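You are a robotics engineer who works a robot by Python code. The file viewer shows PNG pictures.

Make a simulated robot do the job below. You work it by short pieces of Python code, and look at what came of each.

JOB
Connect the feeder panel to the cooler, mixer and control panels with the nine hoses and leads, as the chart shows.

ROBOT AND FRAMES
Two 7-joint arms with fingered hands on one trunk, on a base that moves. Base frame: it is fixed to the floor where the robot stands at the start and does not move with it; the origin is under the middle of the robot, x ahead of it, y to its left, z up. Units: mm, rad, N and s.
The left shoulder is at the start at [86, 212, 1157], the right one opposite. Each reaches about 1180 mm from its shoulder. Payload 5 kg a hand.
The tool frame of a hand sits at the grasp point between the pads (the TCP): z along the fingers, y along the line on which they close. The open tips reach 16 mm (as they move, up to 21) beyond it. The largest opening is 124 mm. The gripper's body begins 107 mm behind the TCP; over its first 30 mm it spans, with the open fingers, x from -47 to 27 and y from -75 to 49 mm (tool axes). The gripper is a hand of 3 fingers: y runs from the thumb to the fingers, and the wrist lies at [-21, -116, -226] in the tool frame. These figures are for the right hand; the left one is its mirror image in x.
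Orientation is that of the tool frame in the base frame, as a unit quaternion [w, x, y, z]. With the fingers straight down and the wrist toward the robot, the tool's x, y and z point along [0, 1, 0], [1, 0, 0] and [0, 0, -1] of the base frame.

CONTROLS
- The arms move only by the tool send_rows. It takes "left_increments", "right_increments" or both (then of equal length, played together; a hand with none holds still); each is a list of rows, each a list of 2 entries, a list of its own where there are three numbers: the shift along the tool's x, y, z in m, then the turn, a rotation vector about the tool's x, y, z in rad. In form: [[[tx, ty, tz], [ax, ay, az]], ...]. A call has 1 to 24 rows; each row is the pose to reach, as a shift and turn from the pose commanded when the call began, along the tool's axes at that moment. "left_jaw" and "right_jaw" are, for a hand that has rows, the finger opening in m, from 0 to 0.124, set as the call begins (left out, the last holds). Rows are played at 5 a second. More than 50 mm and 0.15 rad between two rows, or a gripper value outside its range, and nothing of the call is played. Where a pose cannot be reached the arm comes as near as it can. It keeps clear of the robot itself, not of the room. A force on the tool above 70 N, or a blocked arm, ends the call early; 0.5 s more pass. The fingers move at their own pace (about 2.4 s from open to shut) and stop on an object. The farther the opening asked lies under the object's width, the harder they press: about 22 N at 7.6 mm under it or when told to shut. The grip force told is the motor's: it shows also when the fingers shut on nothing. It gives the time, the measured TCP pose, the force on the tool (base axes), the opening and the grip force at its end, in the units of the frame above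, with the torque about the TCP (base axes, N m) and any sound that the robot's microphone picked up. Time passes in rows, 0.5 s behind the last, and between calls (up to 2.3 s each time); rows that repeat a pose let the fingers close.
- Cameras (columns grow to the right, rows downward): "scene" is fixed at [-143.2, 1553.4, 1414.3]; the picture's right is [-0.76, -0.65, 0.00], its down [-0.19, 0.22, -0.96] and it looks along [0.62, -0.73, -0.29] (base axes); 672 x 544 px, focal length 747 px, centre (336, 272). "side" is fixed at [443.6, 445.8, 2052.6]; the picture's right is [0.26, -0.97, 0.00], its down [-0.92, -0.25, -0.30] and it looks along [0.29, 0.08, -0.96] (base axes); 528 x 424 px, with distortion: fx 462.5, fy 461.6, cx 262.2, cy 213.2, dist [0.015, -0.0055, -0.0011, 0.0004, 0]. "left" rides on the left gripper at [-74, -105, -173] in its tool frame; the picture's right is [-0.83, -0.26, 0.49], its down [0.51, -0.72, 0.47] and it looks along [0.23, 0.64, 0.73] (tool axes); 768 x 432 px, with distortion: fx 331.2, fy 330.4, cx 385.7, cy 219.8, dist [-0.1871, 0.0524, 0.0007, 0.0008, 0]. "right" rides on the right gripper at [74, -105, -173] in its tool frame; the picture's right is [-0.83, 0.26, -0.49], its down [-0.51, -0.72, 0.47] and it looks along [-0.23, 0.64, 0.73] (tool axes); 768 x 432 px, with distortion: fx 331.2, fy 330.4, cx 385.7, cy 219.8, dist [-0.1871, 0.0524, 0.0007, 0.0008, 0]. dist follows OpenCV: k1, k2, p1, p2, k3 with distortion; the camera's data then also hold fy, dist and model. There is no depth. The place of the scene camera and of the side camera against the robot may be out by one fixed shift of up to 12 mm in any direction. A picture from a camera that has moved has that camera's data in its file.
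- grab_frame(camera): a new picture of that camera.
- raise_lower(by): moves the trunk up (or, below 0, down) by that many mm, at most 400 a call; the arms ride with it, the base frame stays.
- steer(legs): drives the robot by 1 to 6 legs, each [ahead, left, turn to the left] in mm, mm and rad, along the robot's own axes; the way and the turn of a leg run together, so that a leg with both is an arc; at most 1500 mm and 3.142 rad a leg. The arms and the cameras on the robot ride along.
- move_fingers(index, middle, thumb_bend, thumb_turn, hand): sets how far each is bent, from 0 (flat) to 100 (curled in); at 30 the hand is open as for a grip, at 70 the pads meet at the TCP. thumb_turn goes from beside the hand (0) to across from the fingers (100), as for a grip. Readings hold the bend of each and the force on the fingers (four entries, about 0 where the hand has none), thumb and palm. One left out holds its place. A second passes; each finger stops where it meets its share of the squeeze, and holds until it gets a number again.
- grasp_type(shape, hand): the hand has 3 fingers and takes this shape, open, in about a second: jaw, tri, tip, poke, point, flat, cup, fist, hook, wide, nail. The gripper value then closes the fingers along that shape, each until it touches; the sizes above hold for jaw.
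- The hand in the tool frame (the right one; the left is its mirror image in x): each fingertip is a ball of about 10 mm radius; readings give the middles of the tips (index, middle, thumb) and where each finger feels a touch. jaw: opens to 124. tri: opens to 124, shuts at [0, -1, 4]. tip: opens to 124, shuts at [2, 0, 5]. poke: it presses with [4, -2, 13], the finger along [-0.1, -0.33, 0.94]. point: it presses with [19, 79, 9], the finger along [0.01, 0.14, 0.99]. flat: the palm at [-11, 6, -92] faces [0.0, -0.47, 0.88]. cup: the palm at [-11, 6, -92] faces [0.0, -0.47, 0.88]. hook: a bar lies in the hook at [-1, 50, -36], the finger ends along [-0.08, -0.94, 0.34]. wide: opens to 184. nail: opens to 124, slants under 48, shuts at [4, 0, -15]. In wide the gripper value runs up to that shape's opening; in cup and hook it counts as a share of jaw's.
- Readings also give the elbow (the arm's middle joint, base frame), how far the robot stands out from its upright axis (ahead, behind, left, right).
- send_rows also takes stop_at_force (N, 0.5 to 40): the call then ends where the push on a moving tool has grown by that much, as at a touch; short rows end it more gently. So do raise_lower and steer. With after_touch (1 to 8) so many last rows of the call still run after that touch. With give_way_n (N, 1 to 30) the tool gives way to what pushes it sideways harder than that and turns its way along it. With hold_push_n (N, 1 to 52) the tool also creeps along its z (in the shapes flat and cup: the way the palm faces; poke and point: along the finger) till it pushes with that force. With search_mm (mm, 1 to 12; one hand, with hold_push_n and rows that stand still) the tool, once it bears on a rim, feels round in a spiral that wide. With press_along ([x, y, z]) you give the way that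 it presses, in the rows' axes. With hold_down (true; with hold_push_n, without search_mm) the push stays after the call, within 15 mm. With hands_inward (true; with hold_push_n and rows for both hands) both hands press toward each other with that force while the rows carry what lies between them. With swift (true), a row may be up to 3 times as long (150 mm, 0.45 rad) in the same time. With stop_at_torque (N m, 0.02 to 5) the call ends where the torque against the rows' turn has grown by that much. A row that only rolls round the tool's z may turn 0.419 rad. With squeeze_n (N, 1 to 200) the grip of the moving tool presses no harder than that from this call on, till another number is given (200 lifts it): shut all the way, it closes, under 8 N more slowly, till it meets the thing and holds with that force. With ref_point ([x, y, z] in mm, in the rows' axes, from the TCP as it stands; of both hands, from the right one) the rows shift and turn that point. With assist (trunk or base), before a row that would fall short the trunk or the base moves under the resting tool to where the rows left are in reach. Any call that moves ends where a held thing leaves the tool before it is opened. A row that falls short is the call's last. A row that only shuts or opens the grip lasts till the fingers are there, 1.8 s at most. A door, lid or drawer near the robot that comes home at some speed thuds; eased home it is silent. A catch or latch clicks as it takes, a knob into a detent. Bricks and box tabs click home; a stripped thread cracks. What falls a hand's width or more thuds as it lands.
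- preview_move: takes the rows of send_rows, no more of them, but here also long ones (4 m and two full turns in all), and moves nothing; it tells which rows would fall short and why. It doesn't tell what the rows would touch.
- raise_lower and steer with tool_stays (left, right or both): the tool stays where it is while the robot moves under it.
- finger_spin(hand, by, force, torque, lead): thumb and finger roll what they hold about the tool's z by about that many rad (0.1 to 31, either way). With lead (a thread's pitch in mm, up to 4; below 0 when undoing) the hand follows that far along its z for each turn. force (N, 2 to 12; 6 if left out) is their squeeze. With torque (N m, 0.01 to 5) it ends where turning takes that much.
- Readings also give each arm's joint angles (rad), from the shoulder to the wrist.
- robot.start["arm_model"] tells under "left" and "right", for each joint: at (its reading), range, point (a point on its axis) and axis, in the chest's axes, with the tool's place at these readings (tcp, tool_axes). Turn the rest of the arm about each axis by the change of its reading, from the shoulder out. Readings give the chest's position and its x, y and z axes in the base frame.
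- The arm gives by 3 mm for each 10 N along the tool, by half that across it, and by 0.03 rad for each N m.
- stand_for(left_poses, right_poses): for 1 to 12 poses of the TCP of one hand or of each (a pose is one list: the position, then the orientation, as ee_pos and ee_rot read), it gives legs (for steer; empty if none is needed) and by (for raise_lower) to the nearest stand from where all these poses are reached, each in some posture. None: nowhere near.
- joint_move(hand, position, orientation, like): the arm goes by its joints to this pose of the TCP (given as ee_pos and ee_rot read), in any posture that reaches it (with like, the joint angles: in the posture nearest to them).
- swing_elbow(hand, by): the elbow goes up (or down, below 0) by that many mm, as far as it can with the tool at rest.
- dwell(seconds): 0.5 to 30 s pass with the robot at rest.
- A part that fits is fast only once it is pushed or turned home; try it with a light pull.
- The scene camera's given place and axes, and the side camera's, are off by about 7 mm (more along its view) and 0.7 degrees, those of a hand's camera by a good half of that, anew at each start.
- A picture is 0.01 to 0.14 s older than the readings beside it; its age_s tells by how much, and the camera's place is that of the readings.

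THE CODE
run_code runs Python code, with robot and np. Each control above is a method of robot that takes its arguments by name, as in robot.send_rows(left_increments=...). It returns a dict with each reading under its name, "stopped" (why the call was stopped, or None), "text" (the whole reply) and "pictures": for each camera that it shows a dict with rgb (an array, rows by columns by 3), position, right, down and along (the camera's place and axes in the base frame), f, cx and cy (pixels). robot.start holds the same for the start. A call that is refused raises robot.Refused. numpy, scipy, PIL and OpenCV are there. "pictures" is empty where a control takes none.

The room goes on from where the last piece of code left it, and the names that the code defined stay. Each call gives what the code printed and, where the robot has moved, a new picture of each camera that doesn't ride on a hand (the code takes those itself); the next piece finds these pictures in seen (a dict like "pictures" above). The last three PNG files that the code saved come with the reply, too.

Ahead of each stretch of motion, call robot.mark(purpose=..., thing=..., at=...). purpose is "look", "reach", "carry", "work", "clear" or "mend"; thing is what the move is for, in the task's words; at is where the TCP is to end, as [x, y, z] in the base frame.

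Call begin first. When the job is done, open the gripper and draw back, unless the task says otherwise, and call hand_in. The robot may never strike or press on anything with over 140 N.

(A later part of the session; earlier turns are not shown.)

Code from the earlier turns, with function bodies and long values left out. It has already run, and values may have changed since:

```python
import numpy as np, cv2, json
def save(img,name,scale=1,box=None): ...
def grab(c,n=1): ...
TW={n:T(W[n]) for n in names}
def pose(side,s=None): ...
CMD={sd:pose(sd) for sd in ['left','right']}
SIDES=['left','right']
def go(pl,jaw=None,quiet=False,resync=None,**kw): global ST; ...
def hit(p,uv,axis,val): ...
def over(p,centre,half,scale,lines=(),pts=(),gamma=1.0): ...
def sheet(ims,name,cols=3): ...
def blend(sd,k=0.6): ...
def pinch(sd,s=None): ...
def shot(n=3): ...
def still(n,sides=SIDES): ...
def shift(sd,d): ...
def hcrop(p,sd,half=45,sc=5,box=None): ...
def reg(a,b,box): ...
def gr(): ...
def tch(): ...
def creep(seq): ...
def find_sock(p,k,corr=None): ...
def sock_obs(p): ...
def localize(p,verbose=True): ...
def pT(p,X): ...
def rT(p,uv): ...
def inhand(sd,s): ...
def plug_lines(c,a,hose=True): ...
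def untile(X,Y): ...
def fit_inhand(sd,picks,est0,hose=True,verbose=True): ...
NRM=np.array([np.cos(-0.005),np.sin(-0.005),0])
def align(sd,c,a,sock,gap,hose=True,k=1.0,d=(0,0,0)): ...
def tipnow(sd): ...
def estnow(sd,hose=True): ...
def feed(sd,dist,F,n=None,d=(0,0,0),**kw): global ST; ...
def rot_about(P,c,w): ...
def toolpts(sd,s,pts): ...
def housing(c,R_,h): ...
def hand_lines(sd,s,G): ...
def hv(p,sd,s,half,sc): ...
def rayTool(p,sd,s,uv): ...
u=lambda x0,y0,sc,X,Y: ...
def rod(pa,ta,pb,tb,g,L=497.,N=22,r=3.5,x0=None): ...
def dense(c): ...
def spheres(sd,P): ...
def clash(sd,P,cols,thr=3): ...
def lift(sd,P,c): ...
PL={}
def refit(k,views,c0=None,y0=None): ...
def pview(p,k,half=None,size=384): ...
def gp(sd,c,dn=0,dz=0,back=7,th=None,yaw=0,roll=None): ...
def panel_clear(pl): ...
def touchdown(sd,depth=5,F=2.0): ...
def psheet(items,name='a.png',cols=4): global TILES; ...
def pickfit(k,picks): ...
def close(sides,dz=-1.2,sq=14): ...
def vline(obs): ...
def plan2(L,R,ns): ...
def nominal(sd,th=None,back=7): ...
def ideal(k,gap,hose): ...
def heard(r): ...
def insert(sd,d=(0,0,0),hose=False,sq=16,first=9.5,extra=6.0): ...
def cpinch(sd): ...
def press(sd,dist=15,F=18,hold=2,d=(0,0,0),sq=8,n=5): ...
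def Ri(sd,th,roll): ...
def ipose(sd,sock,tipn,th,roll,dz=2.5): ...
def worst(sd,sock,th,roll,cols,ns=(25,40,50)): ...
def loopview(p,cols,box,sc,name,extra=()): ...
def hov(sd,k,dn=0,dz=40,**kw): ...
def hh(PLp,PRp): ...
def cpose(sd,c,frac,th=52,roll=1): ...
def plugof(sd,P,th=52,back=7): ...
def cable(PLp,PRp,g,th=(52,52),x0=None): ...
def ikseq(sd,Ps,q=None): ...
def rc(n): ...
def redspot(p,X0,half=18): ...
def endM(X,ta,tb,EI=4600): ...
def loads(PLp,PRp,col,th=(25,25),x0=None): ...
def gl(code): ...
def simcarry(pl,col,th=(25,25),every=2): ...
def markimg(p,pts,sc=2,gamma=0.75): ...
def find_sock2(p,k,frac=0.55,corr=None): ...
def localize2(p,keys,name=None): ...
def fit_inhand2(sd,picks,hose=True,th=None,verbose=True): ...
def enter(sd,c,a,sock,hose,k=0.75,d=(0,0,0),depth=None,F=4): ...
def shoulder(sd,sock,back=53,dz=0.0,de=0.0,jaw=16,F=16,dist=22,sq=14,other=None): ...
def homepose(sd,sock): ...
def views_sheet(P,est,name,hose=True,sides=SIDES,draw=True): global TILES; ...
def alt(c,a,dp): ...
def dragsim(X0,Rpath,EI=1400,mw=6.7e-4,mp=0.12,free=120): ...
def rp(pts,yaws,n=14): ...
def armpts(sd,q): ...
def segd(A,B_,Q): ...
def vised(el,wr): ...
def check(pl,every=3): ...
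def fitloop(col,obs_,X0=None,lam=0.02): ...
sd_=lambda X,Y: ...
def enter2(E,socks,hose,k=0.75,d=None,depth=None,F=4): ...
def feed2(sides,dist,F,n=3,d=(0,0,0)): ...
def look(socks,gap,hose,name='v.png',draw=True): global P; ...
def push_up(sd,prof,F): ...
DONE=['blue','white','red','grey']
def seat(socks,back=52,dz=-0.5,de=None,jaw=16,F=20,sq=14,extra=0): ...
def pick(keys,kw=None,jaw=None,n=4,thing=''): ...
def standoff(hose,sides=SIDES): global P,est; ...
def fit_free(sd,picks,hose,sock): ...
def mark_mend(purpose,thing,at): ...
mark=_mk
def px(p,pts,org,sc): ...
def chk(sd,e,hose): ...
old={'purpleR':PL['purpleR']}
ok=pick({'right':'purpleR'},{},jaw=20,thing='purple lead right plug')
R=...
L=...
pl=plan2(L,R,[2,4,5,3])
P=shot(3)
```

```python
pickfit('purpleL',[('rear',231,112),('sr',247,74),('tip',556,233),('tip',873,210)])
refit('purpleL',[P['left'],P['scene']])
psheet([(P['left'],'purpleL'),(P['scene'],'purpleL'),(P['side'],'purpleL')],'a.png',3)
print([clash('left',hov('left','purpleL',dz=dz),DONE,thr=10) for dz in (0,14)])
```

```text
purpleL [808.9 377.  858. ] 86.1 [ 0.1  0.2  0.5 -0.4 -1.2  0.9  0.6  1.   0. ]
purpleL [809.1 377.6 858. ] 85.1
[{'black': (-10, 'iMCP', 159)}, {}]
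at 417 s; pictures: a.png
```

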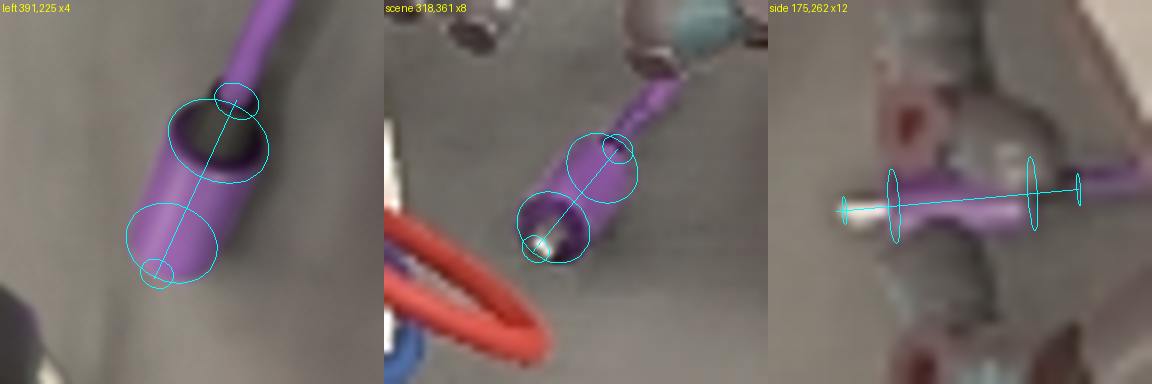

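```python
PL['purpleL']=(np.array([809,377.3,858.]),np.radians(85.6))
ok=pick({'left':'purpleL'},{},jaw=22,thing='purple lead left plug'); print(ok)
print(np.linalg.norm(pinch('left')-pinch('right')))
for th in (52,):
  for roll in (0,-6,-9,-12,-16): print(th,roll,worst('left','A3',th,roll,DONE,(28,42,56)),'| SENSE',worst('right','SENSE',th,roll,DONE,(28,42,56)))
```

```text
None {'left': (array([808.3, 369.3, 863.2]), array([ 1. , -0.7,  0. ]))}
t 419.2 stopped: None
  > left joints allow a turn about the tool's z of: [2.967, -1.92]
  > stops so far: 2
left p [811.4 385.2 854.5] err [0.2 0.7 0.9] [ 0.001 -0.007 -0.001] F [1.  0.7 2.3] M [-0.02 -0.02  0.03] gap 11.6 grip 14.1
    tips [[-5.7, 13.7, -14.4], [13.2, -5.3, -61.7], [-2.6, -16.5, -16.8]] ff [9.3, 0.1, 0.0, 0.0, 7.0, 0.1] elbow [ 474.  614. 1095.] q [ 1.02  0.4  -1.45  1.55 -0.09 -1.75  0.76]
touch [[-4.7, 7.8, -12.8], None, [-2.7, -7.7, -14.4]] [[5.9, 6.7, -13.1], None, [5.7, -8.2, -14.1]]
[array([808.6, 371. , 860.3])]
True
529.9766170616762
52 0 {'white': (3, 'tIP', 22)} | SENSE {'grey': (4, 'tIP', 24)}
52 -6 {'white': (0, 'tIP', 22)} | SENSE {'grey': (0, 'tIP', 24)}
52 -9 {'white': (-2, 'tIP', 22)} | SENSE {'grey': (-2, 'tIP', 24)}
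52 -12 {} | SENSE {}
52 -16 {} | SENSE {}
at 419 s; pictures: scene, side, b.png
```

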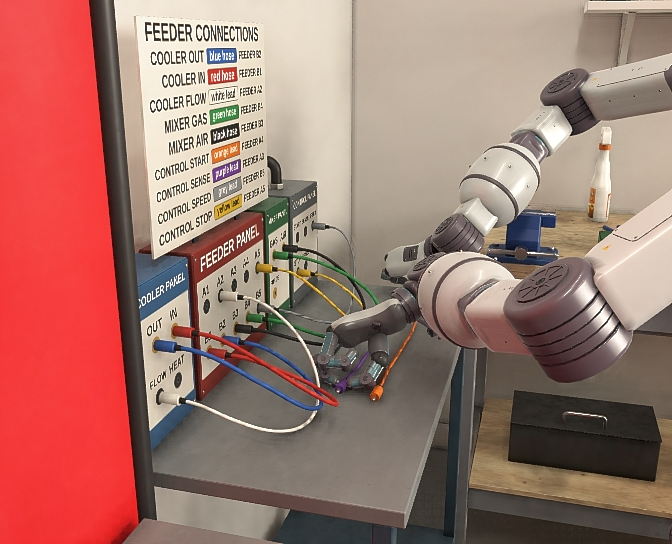

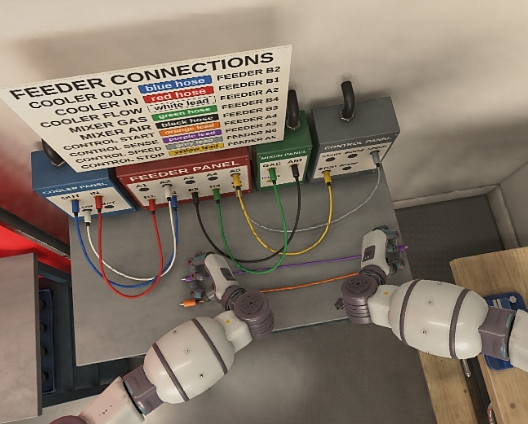

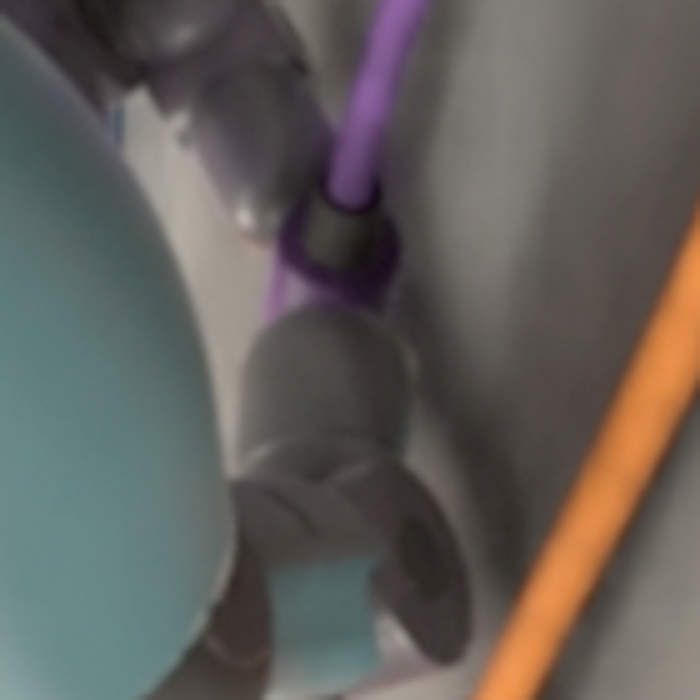

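```python
blend('left',0.7); blend('right',0.5)
L=[cpose('left',[804,368,885],0.04,52,2),cpose('left',[776,367,920],0.05,52,2),cpose('left',[762,362,1000],0.13,54,1),cpose('left',[808,346,1082],0.5,55,-4),cpose('left',[902,333,1068],0.93,53,-11),ipose('left','A3',56,52,-12)]
R=[cpose('right',[784,-156,893],0.0,52,2),cpose('right',[766,-153,922],0.03,52,2),cpose('right',[760,-140,1000],0.13,54,1),cpose('right',[808,-104,1082],0.5,55,-4),cpose('right',[902,-77,1068],0.93,53,-11),ipose('right','SENSE',56,52,-12)]
pl=plan2(L,R,[2,2,4,6,5,5]); panel_clear(pl); print(check(pl)); simcarry(pl,'purple',(52,52),every=1)
```

```text
left max step 23.3 0.166
right max step 24.0 0.166
{'left': {'panel': 44.5, 'table': 12.2, 'post': 301}, 'right': {'panel': 46.5, 'table': 25.3, 'post': 743}}
rows 24 hand-hand 107 vise 188 {'left': ('elbow lowest', [476.0, 613.0, 1100.0], [1.49, 0.64, -1.7, 1.5, 1.01, -0.44, -0.81]), 'right': ('elbow lowest', [456.0, -303.0, 1283.0], [1.98, 0.75, -2.54, 1.45, 0.69, 0.16, -0.17])} 
True
0 [(-6, -2), (-8, 2)] low [777.  83. 853.] nmin 777.0 len 496.0 {} 110
1 [(-8, -1), (-9, 1)] low [780. 106. 853.] nmin 779.0 len 496.0 {} 107
2 [(-11, 0), (-11, -1)] low [778. 106. 853.] nmin 774.0 len 498.0 {'green': 22} 107
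3 [(-12, 1), (-12, -1)] low [765. 107. 865.] nmin 763.0 len 498.0 {} 110
4 [(-12, 1), (-12, -1)] low [759. 108. 879.] nmin 758.0 len 498.0 {} 112
5 [(-13, 1), (-13, -1)] low [752. 109. 894.] nmin 752.0 len 498.0 {} 113
6 [(-13, 2), (-13, -2)] low [745. 110. 909.] nmin 745.0 len 498.0 {} 115
7 [(-14, 2), (-14, -2)] low [738. 111. 921.] nmin 738.0 len 498.0 {} 120
8 [(-14, 2), (-14, -2)] low [731. 112. 934.] nmin 731.0 len 498.0 {} 130
9 [(-15, 2), (-15, -2)] low [725. 114. 948.] nmin 725.0 len 497.0 {} 145
10 [(-15, 3), (-15, -3)] low [721. 116. 963.] nmin 721.0 len 497.0 {} 166
11 [(-15, 3), (-15, -3)] low [718. 118. 977.] nmin 718.0 len 497.0 {} 191
12 [(-15, 4), (-15, -4)] low [719. 119. 989.] nmin 719.0 len 497.0 {} 220
13 [(-15, 6), (-15, -6)] low [721. 121. 995.] nmin 721.0 len 498.0 {} 250
14 [(-14, 8), (-14, -8)] low [727. 123. 999.] nmin 727.0 len 498.0 {} 261
15 [(-14, 12), (-14, -12)] low [ 740.  124. 1003.] nmin 740.0 len 498.0 {} 262
16 [(-14, 16), (-14, -16)] low [ 757.  126. 1007.] nmin 757.0 len 498.0 {} 266
17 [(-14, 20), (-14, -20)] low [ 777.  127. 1009.] nmin 777.0 len 499.0 {} 265
18 [(-14, 22), (-14, -22)] low [ 794.  128. 1007.] nmin 794.0 len 499.0 {} 264
19 [(-14, 24), (-14, -24)] low [ 808.  128. 1002.] nmin 808.0 len 499.0 {} 263
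20 [(-14, 24), (-14, -25)] low [821. 129. 993.] nmin 821.0 len 499.0 {} 263
21 [(-14, 25), (-14, -25)] low [833. 129. 980.] nmin 833.0 len 499.0 {} 262
22 [(-14, 26), (-14, -26)] low [843. 129. 965.] nmin 843.0 len 499.0 {'green': 9} 262
23 [(-14, 26), (-14, -26)] low [852. 129. 948.] nmin 852.0 len 499.0 {'black': 8, 'green': 12} 262
at 419 s; pictures: none, as the robot has not moved
```

```python
L=[cpose('left',[804,368,885],0.04,52,2),cpose('left',[776,367,920],0.06,52,2),cpose('left',[764,360,1000],0.18,54,1),cpose('left',[812,345,1082],0.55,55,-4),cpose('left',[905,333,1064],0.93,53,-11),ipose('left','A3',56,52,-12)]
R=[cpose('right',[784,-156,893],0.0,52,2),cpose('right',[766,-152,922],0.04,52,2),cpose('right',[762,-136,1000],0.18,54,1),cpose('right',[812,-100,1082],0.55,55,-4),cpose('right',[905,-77,1064],0.93,53,-11),ipose('right','SENSE',56,52,-12)]
pl=plan2(L,R,[2,2,4,6,6,4]); panel_clear(pl); assert check(pl); simcarry(pl,'purple',(52,52),every=4)
mark('carry','purple lead to A3 and SENSE',L[-1][0])
r=go(pl); tch()
socks={'left':'A3','right':'SENSE'}
standoff(False)
```

```text
left max step 23.7 0.119
right max step 23.4 0.119
{'left': {'panel': 44.5, 'table': 12.2, 'post': 301}, 'right': {'panel': 46.5, 'table': 25.3, 'post': 743}}
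rows 24 hand-hand 107 vise 188 {'left': ('elbow lowest', [476.0, 612.0, 1100.0], [1.5, 0.64, -1.72, 1.5, 1.0, -0.43, -0.79]), 'right': ('elbow lowest', [456.0, -304.0, 1283.0], [1.97, 0.76, -2.52, 1.45, 0.62, 0.16, -0.12])} 
0 [(-6, -2), (-8, 2)] low [778.  83. 853.] nmin 778.0 len 496.0 {} 110
4 [(-13, 1), (-13, -2)] low [757. 109. 877.] nmin 756.0 len 498.0 {} 117
8 [(-15, 2), (-15, -2)] low [722. 114. 931.] nmin 722.0 len 497.0 {} 152
12 [(-15, 6), (-15, -6)] low [716. 121. 991.] nmin 716.0 len 498.0 {} 247
16 [(-14, 15), (-14, -15)] low [ 750.  126. 1005.] nmin 750.0 len 498.0 {} 266
20 [(-14, 24), (-14, -24)] low [811. 128. 996.] nmin 811.0 len 499.0 {} 263
23 [(-14, 26), (-14, -26)] low [852. 129. 948.] nmin 852.0 len 499.0 {'black': 8, 'green': 12} 262
t 425.2 stopped: None
  > left joints allow a turn about the tool's z of: [3.316, -4.538]
  > right joints allow a turn about the tool's z of: [0.349, 0.0]
  > stops so far: 2
left p [975.1 330.  995.3] err [-0.8 -0.7 -2.8] [ 0.004  0.002 -0.002] F [-0.4 -0.9  0.2] M [-0.02  0.01  0.  ] gap 7.5 grip 7.2
    tips [[-6.9, 10.0, -15.9], [12.5, -3.2, -70.8], [-4.4, -13.8, -17.0]] ff [0.1, 0.0, 0.0, 0.0, 0.1, 0.0] elbow [ 512.  716. 1294.] q [ 1.49  0.64 -1.71  1.5   1.   -0.44 -0.8 ]
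right p [973.8 -71.3 997.6] err [-0.1  1.4 -0.5] [ 0.004 -0.     0.001] F [ 0.3 -0.1 -0.2] M [0.03 0.03 0.01] gap 7.6 grip 6.7
    tips [[6.4, 12.7, -14.0], [-12.6, -3.0, -71.3], [3.4, -15.7, -16.1]] ff [5.3, 0.0, 0.1, 0.0, 5.2, 0.1] elbow [ 486. -281. 1449.] q [ 1.96  0.76 -2.51  1.45  0.62  0.16 -0.13]
touch None [[5.7, 5.9, -9.6], None, [3.8, -8.3, -6.8]]
scene ['HEAT', 'A1', 'A3', 'A4'] shift [-0. -0. -0.] [-0.  0.  0.] res 0.11
side ['HEAT', 'A1', 'A3', 'A4', 'START', 'SENSE', 'SPARE'] shift [-0.1 -0.   0.1] [-0.  0.  0.] res 0.14
left ['PURGE', 'START', 'SENSE'] shift [ 0.1  0.  -0.2] [-0.     0.001  0.   ] res 0.11
right ['HEAT', 'A3', 'PURGE'] shift [-0.1 -0.7 -0.7] [-0.001  0.     0.002] res 0.15
{'left': (array([967.71 , 330.766, 998.979]), array([ 1.   , -0.002, -0.002])), 'right': (array([ 966.345,  -72.109, 1001.257]), array([1.   , 0.001, 0.   ]))}
at 427 s; pictures: scene, side, v.png
```

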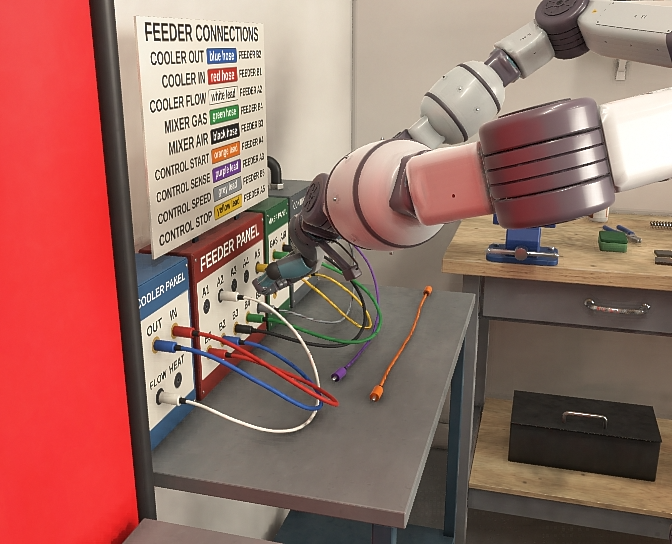

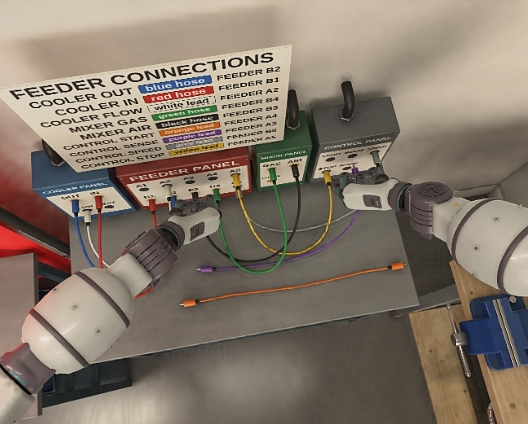

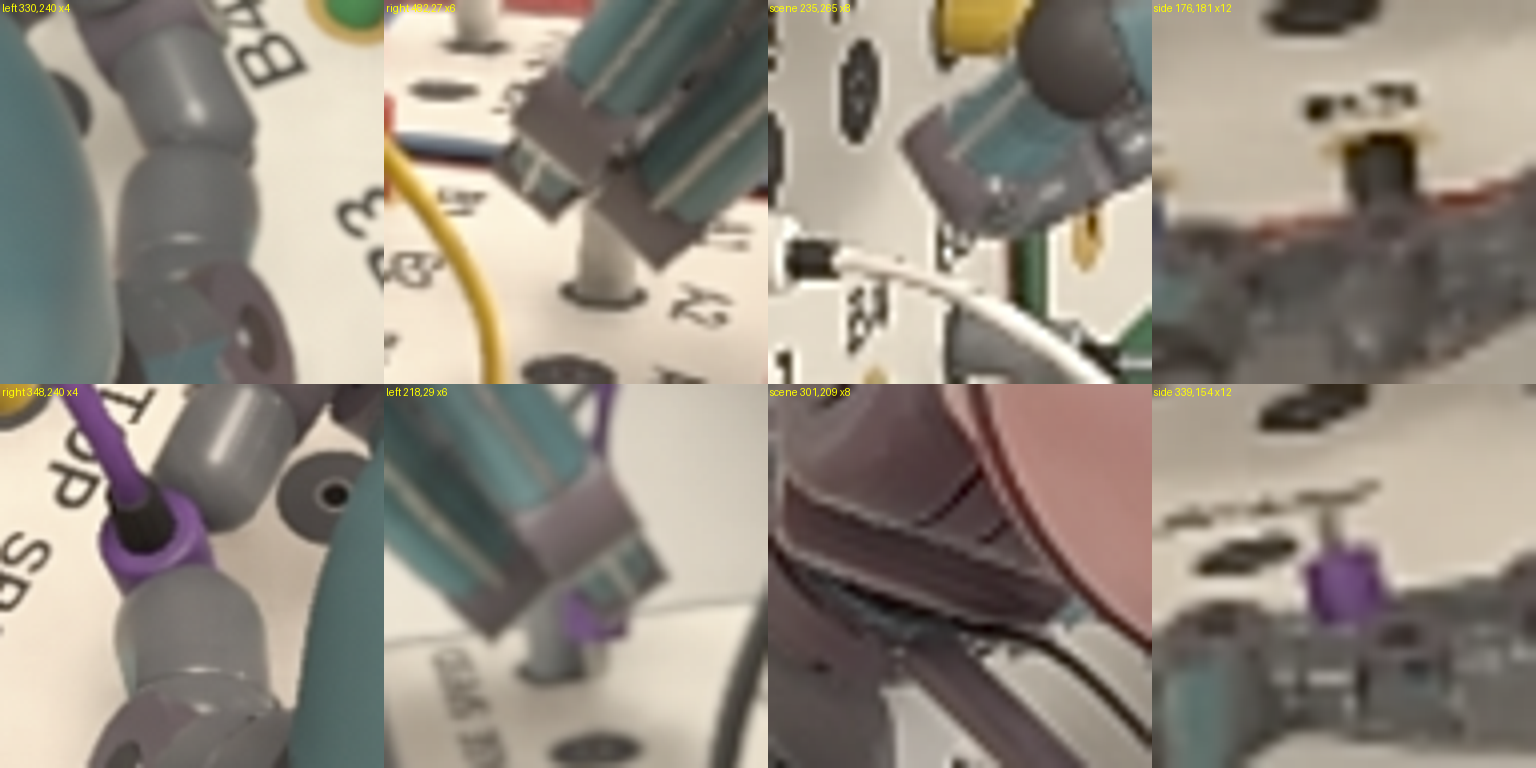

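```python
P=shot(5)
for c_ in P: localize(P[c_],False)
save(P['side']['rgb'],'a.png',6,(180,160,400,310)); save(P['left']['rgb'],'b.png',2)
c,a=nominal('right')
TILES=[];ims=[]
for p,cen,half,sc in ((P['right'],c,48,6),(P['left'],c+a*12,24,12),(P['side'],c+a*15,12,24)):
    uv=pT(p,cen); TILES.append((p,int(round(uv[0]))-half,int(round(uv[1]))-half,sc)); ims.append(over(p,cen,half,sc,[],gamma=0.75))
sheet(ims,'v.png',3)
```

```text
at 427 s; pictures: a.png, b.png, v.png
```

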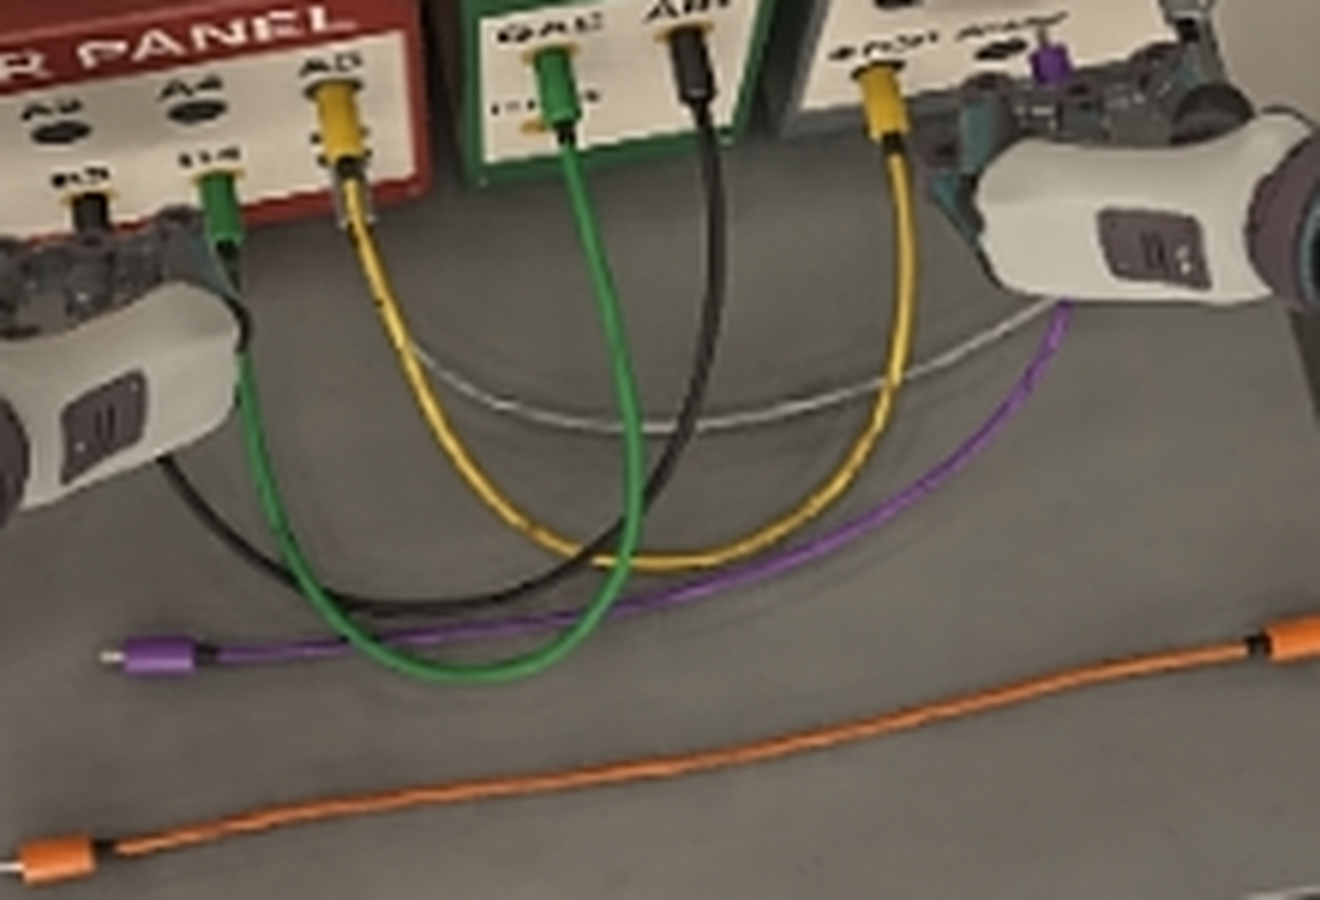

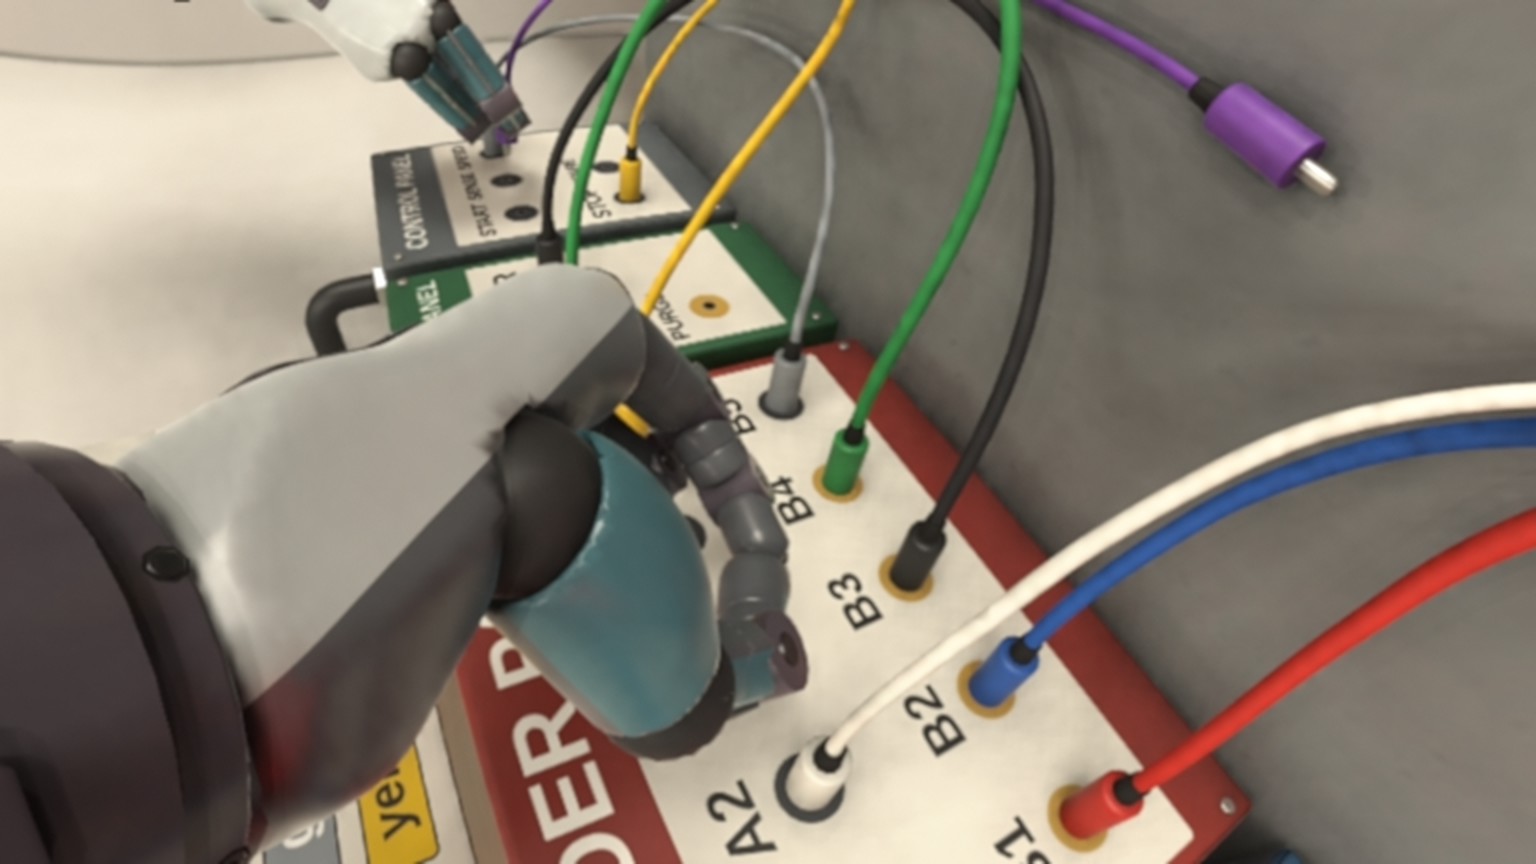

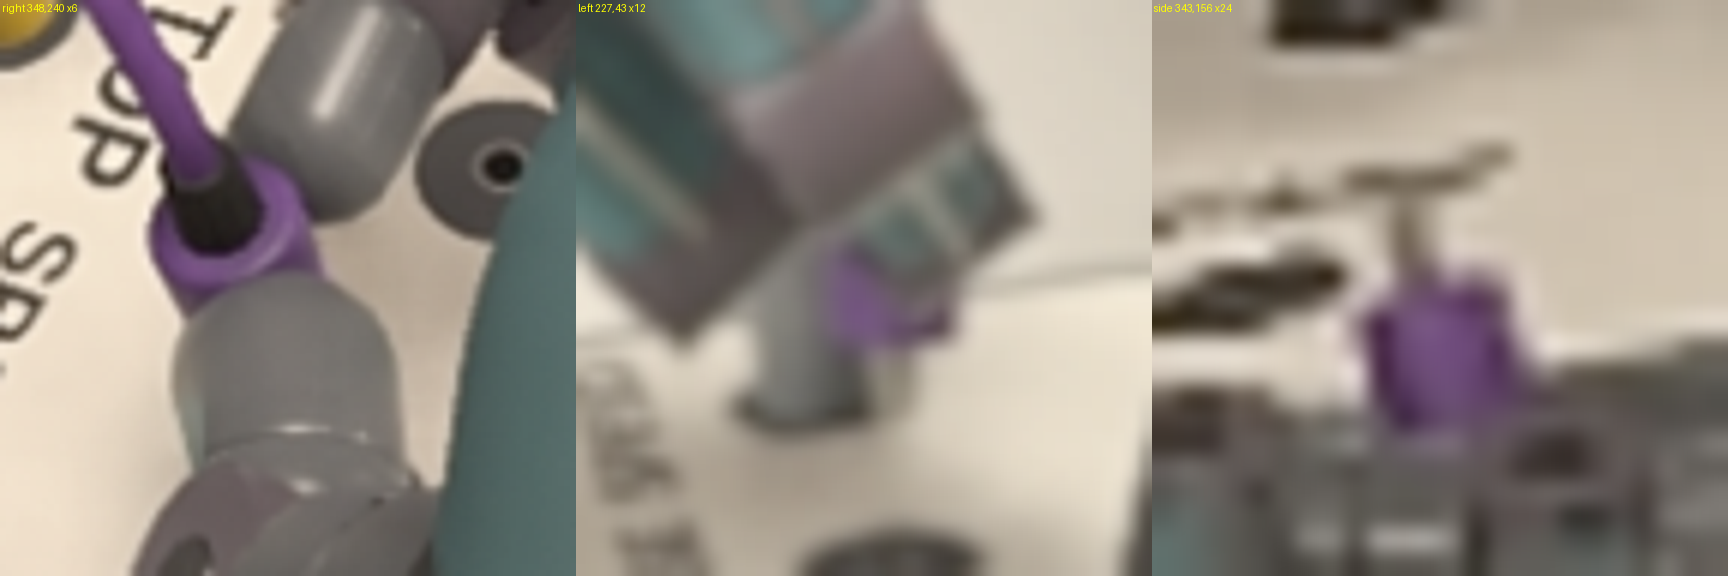

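```python
_untile=untile
def untile576(X,Y):
    i=int(X//576); p,x0,y0,sc=TILES[i]; return p,np.array([x0+(X%576)/sc-0.5,y0+Y/sc-0.5])
untile=untile576
eR=fit_inhand2('right',[('rear',224,221),('sr',206,180),('tip',893,412),('front',892,325),('tip',1402,195),('front',1432,298)],False)
untile=_untile
c,a=eR; L_=plug_lines(c,a,False)
sheet([over(P['right'],c,48,6,L_,gamma=0.75),over(P['left'],c+a*12,24,12,L_,gamma=0.75),over(P['side'],c+a*15,12,24,L_,gamma=0.75)],'a.png',3); print(TW['SENSE'],nominal('right'))
```

```text
right hand shift [-0.  -0.8 -0.7] c [967.7 -73.5 998. ] yaw,pitch [4.6 3.4] tip [995.  -71.3 999.7] res [ 0.9  1.2  0.1 -1.4  0.3  1.5 -0.5 -0.6 -0.3 -0.4  0.7  1.   0.5 -1.2 -2.2  1.3  0.6]
[1015.414  -73.718 1001.804] (array([ 966.345,  -72.109, 1001.257]), array([1.   , 0.001, 0.   ]))
at 427 s; pictures: a.png
```

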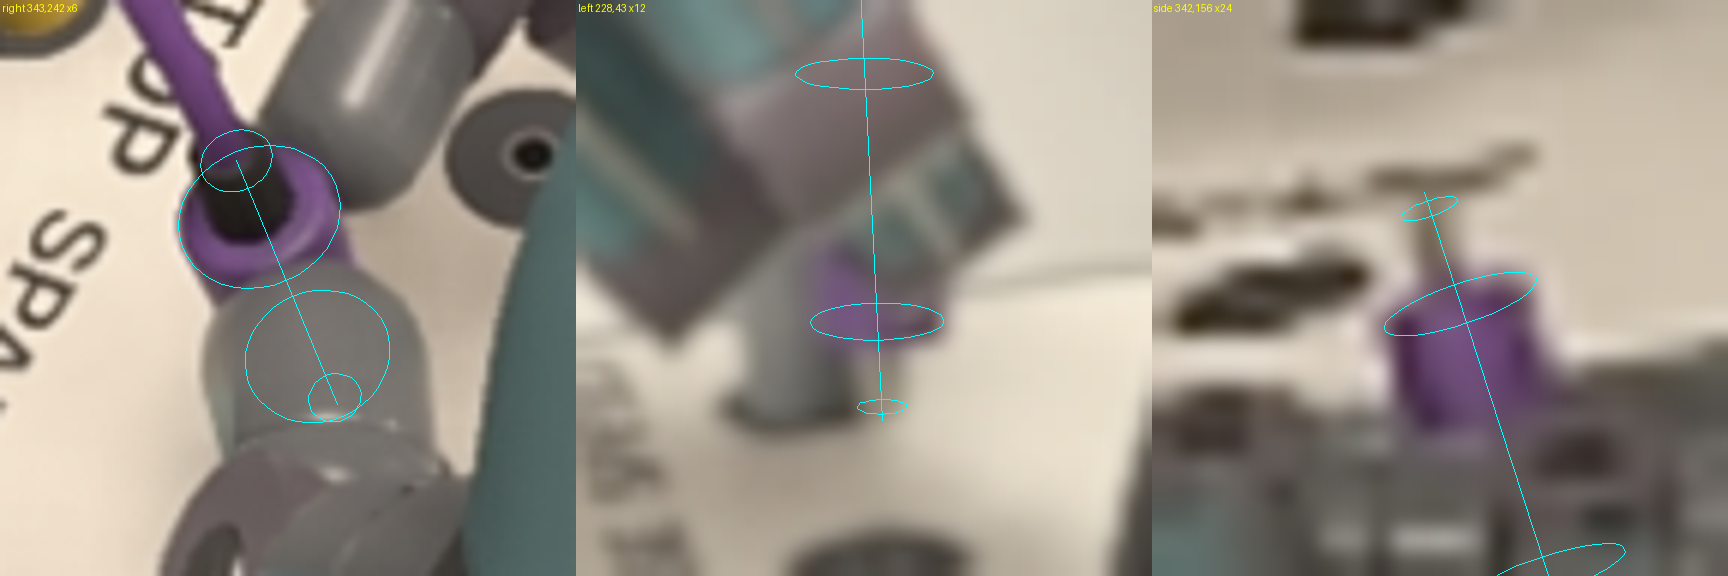

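```python
socks={'right':'SENSE'}
mark('work','purple lead plug into SENSE',CMD['right'][0]+NRM*25)
ok=enter2({'right':eR},socks,False,k=0.85,d={'right':(0,0,-0.3)},depth=5.5); print(ok)
look(socks,-4.5,False)
```

```text
t 427.2 stopped: stopped in row 1 (left hand): the held thing left the tool; the commanded pose is now the measured one
  > right joints allow a turn about the tool's z of: [0.349, 0.0]
  > stops so far: 2
  > stopped in row 1 (left hand): the held thing left the tool; the commanded pose is now the measured one
right p [974.  -71.5 997.1] err [-25.7   2.2  -3.9] [ 0.003 -0.051  0.074] F [0.1 0.2 0.7] M [ 0.   -0.01  0.01] gap 7.5 grip 6.2
    tips [[6.4, 12.7, -14.0], [-12.6, -3.0, -71.3], [3.4, -15.7, -16.1]] ff [5.2, 0.0, 0.0, 0.1, 4.9, 0.0] elbow [ 485. -281. 1444.] q [ 1.96  0.76 -2.51  1.44  0.62  0.16 -0.12]
right planned 25.9 went 0.3 touch [[3.9, 6.2, -9.1], None, [4.0, -9.0, -7.2]]
False
at 427 s; pictures: scene, side, v.png
```

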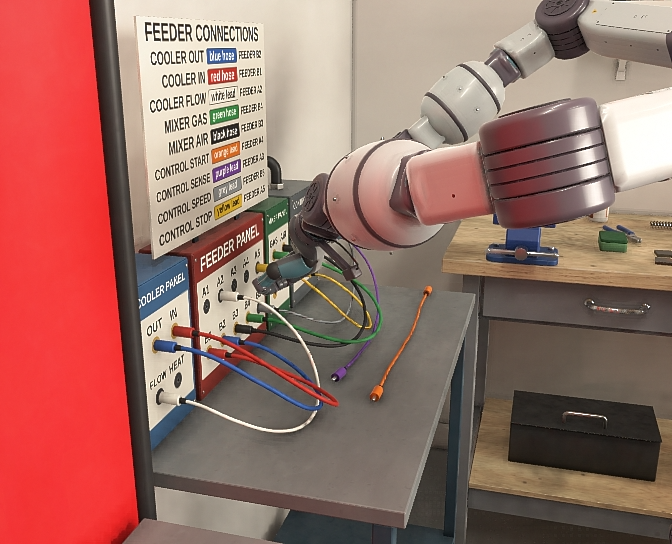

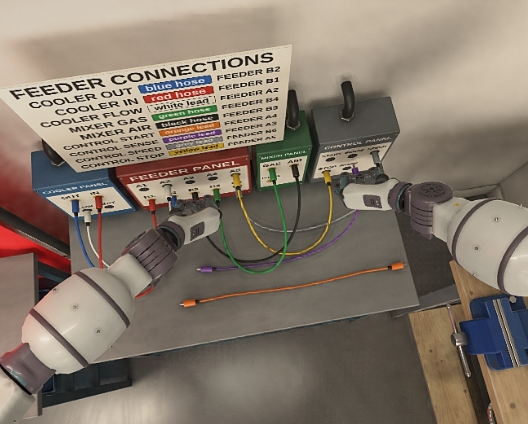

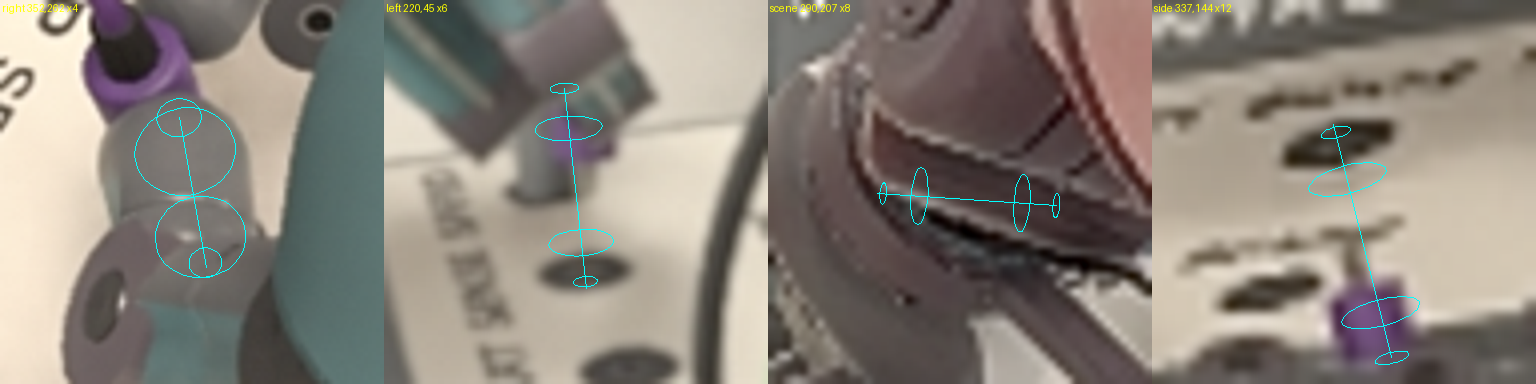

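```python
for sd in SIDES: CMD[sd]=pose(sd)
eR=(eR[0]+np.array([0.2,-0.2,-0.5]),eR[1])
ok=enter2({'right':eR},socks,False,k=0.85,d={'right':(0,0,-0.2)},depth=5.5); print(ok)
look(socks,-4.5,False)
```

```text
t 429.3 stopped: stopped in row 5 (right hand): the held thing left the tool; the commanded pose is now the measured one
  > right joints allow a turn about the tool's z of: [5.585, 0.0]
  > stops so far: 2
  > stopped in row 5 (right hand): the held thing left the tool; the commanded pose is now the measured one
right p [999.4 -72.4 999.1] err [-0.3 -0.2 -1.5] [ 0.002 -0.002  0.004] F [ 0.1 -0.3  0.4] M [0.   0.   0.01] gap 1.9 grip 8.6
    tips [[7.2, 6.8, -16.9], [-12.1, -2.6, -70.4], [2.7, -8.7, -18.6]] ff [0.0, 0.1, 0.0, 0.0, 0.0, 0.1] elbow [ 506. -248. 1456.] q [ 1.98  0.68 -2.57  1.37  0.57  0.17  0.08]
right planned 25.7 went 25.4 touch None
False
at 429 s; pictures: scene, side, v.png
```

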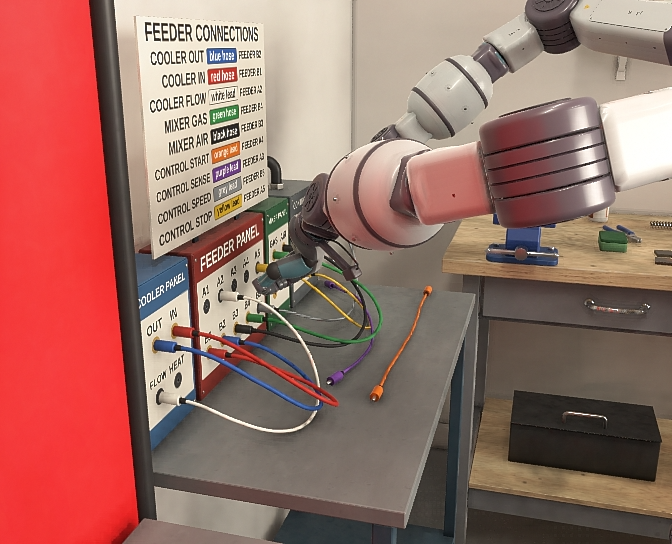

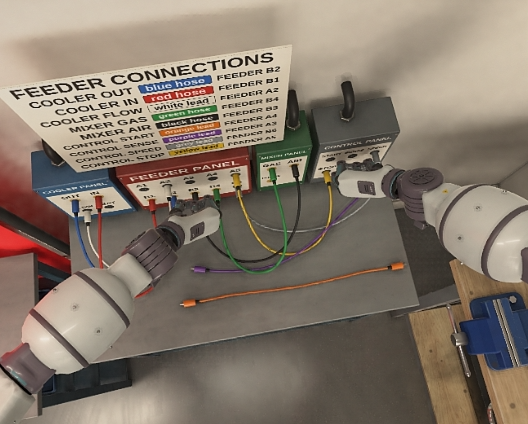

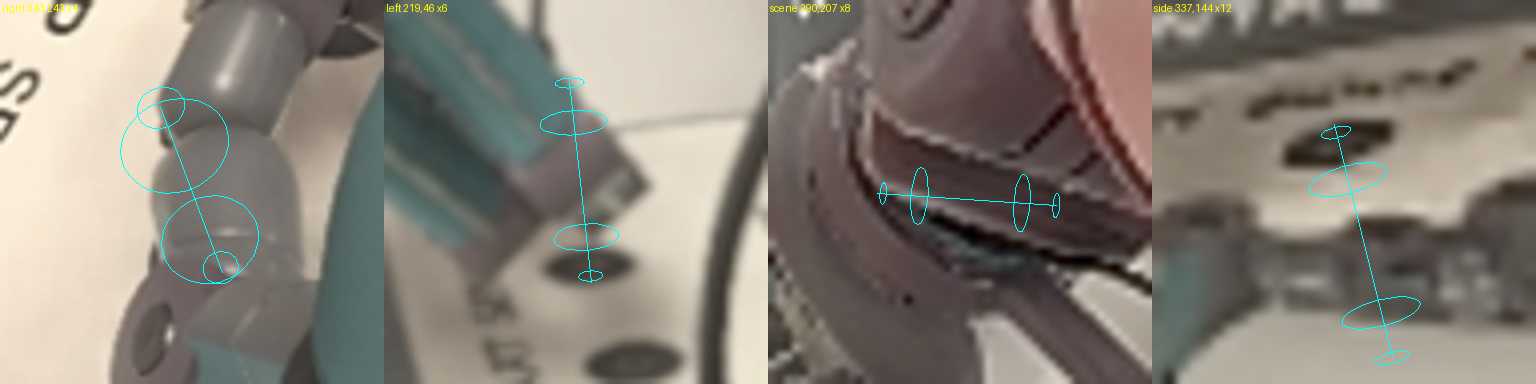

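```python
for sd in SIDES: CMD[sd]=pose(sd)
P=shot(4)
for c_ in P: localize(P[c_],False)
save(P['side']['rgb'],'a.png',6,(180,160,420,320)); save(P['left']['rgb'],'b.png',2); save(P['right']['rgb'],'c.png',2)
print(hit(P['scene'],(336,378),2,858),hit(P['scene'],(329,285),2,858))
```

```text
[825.848 353.327 858.   ] [ 976.798 -133.542  858.   ]
at 429 s; pictures: a.png, b.png, c.png
```

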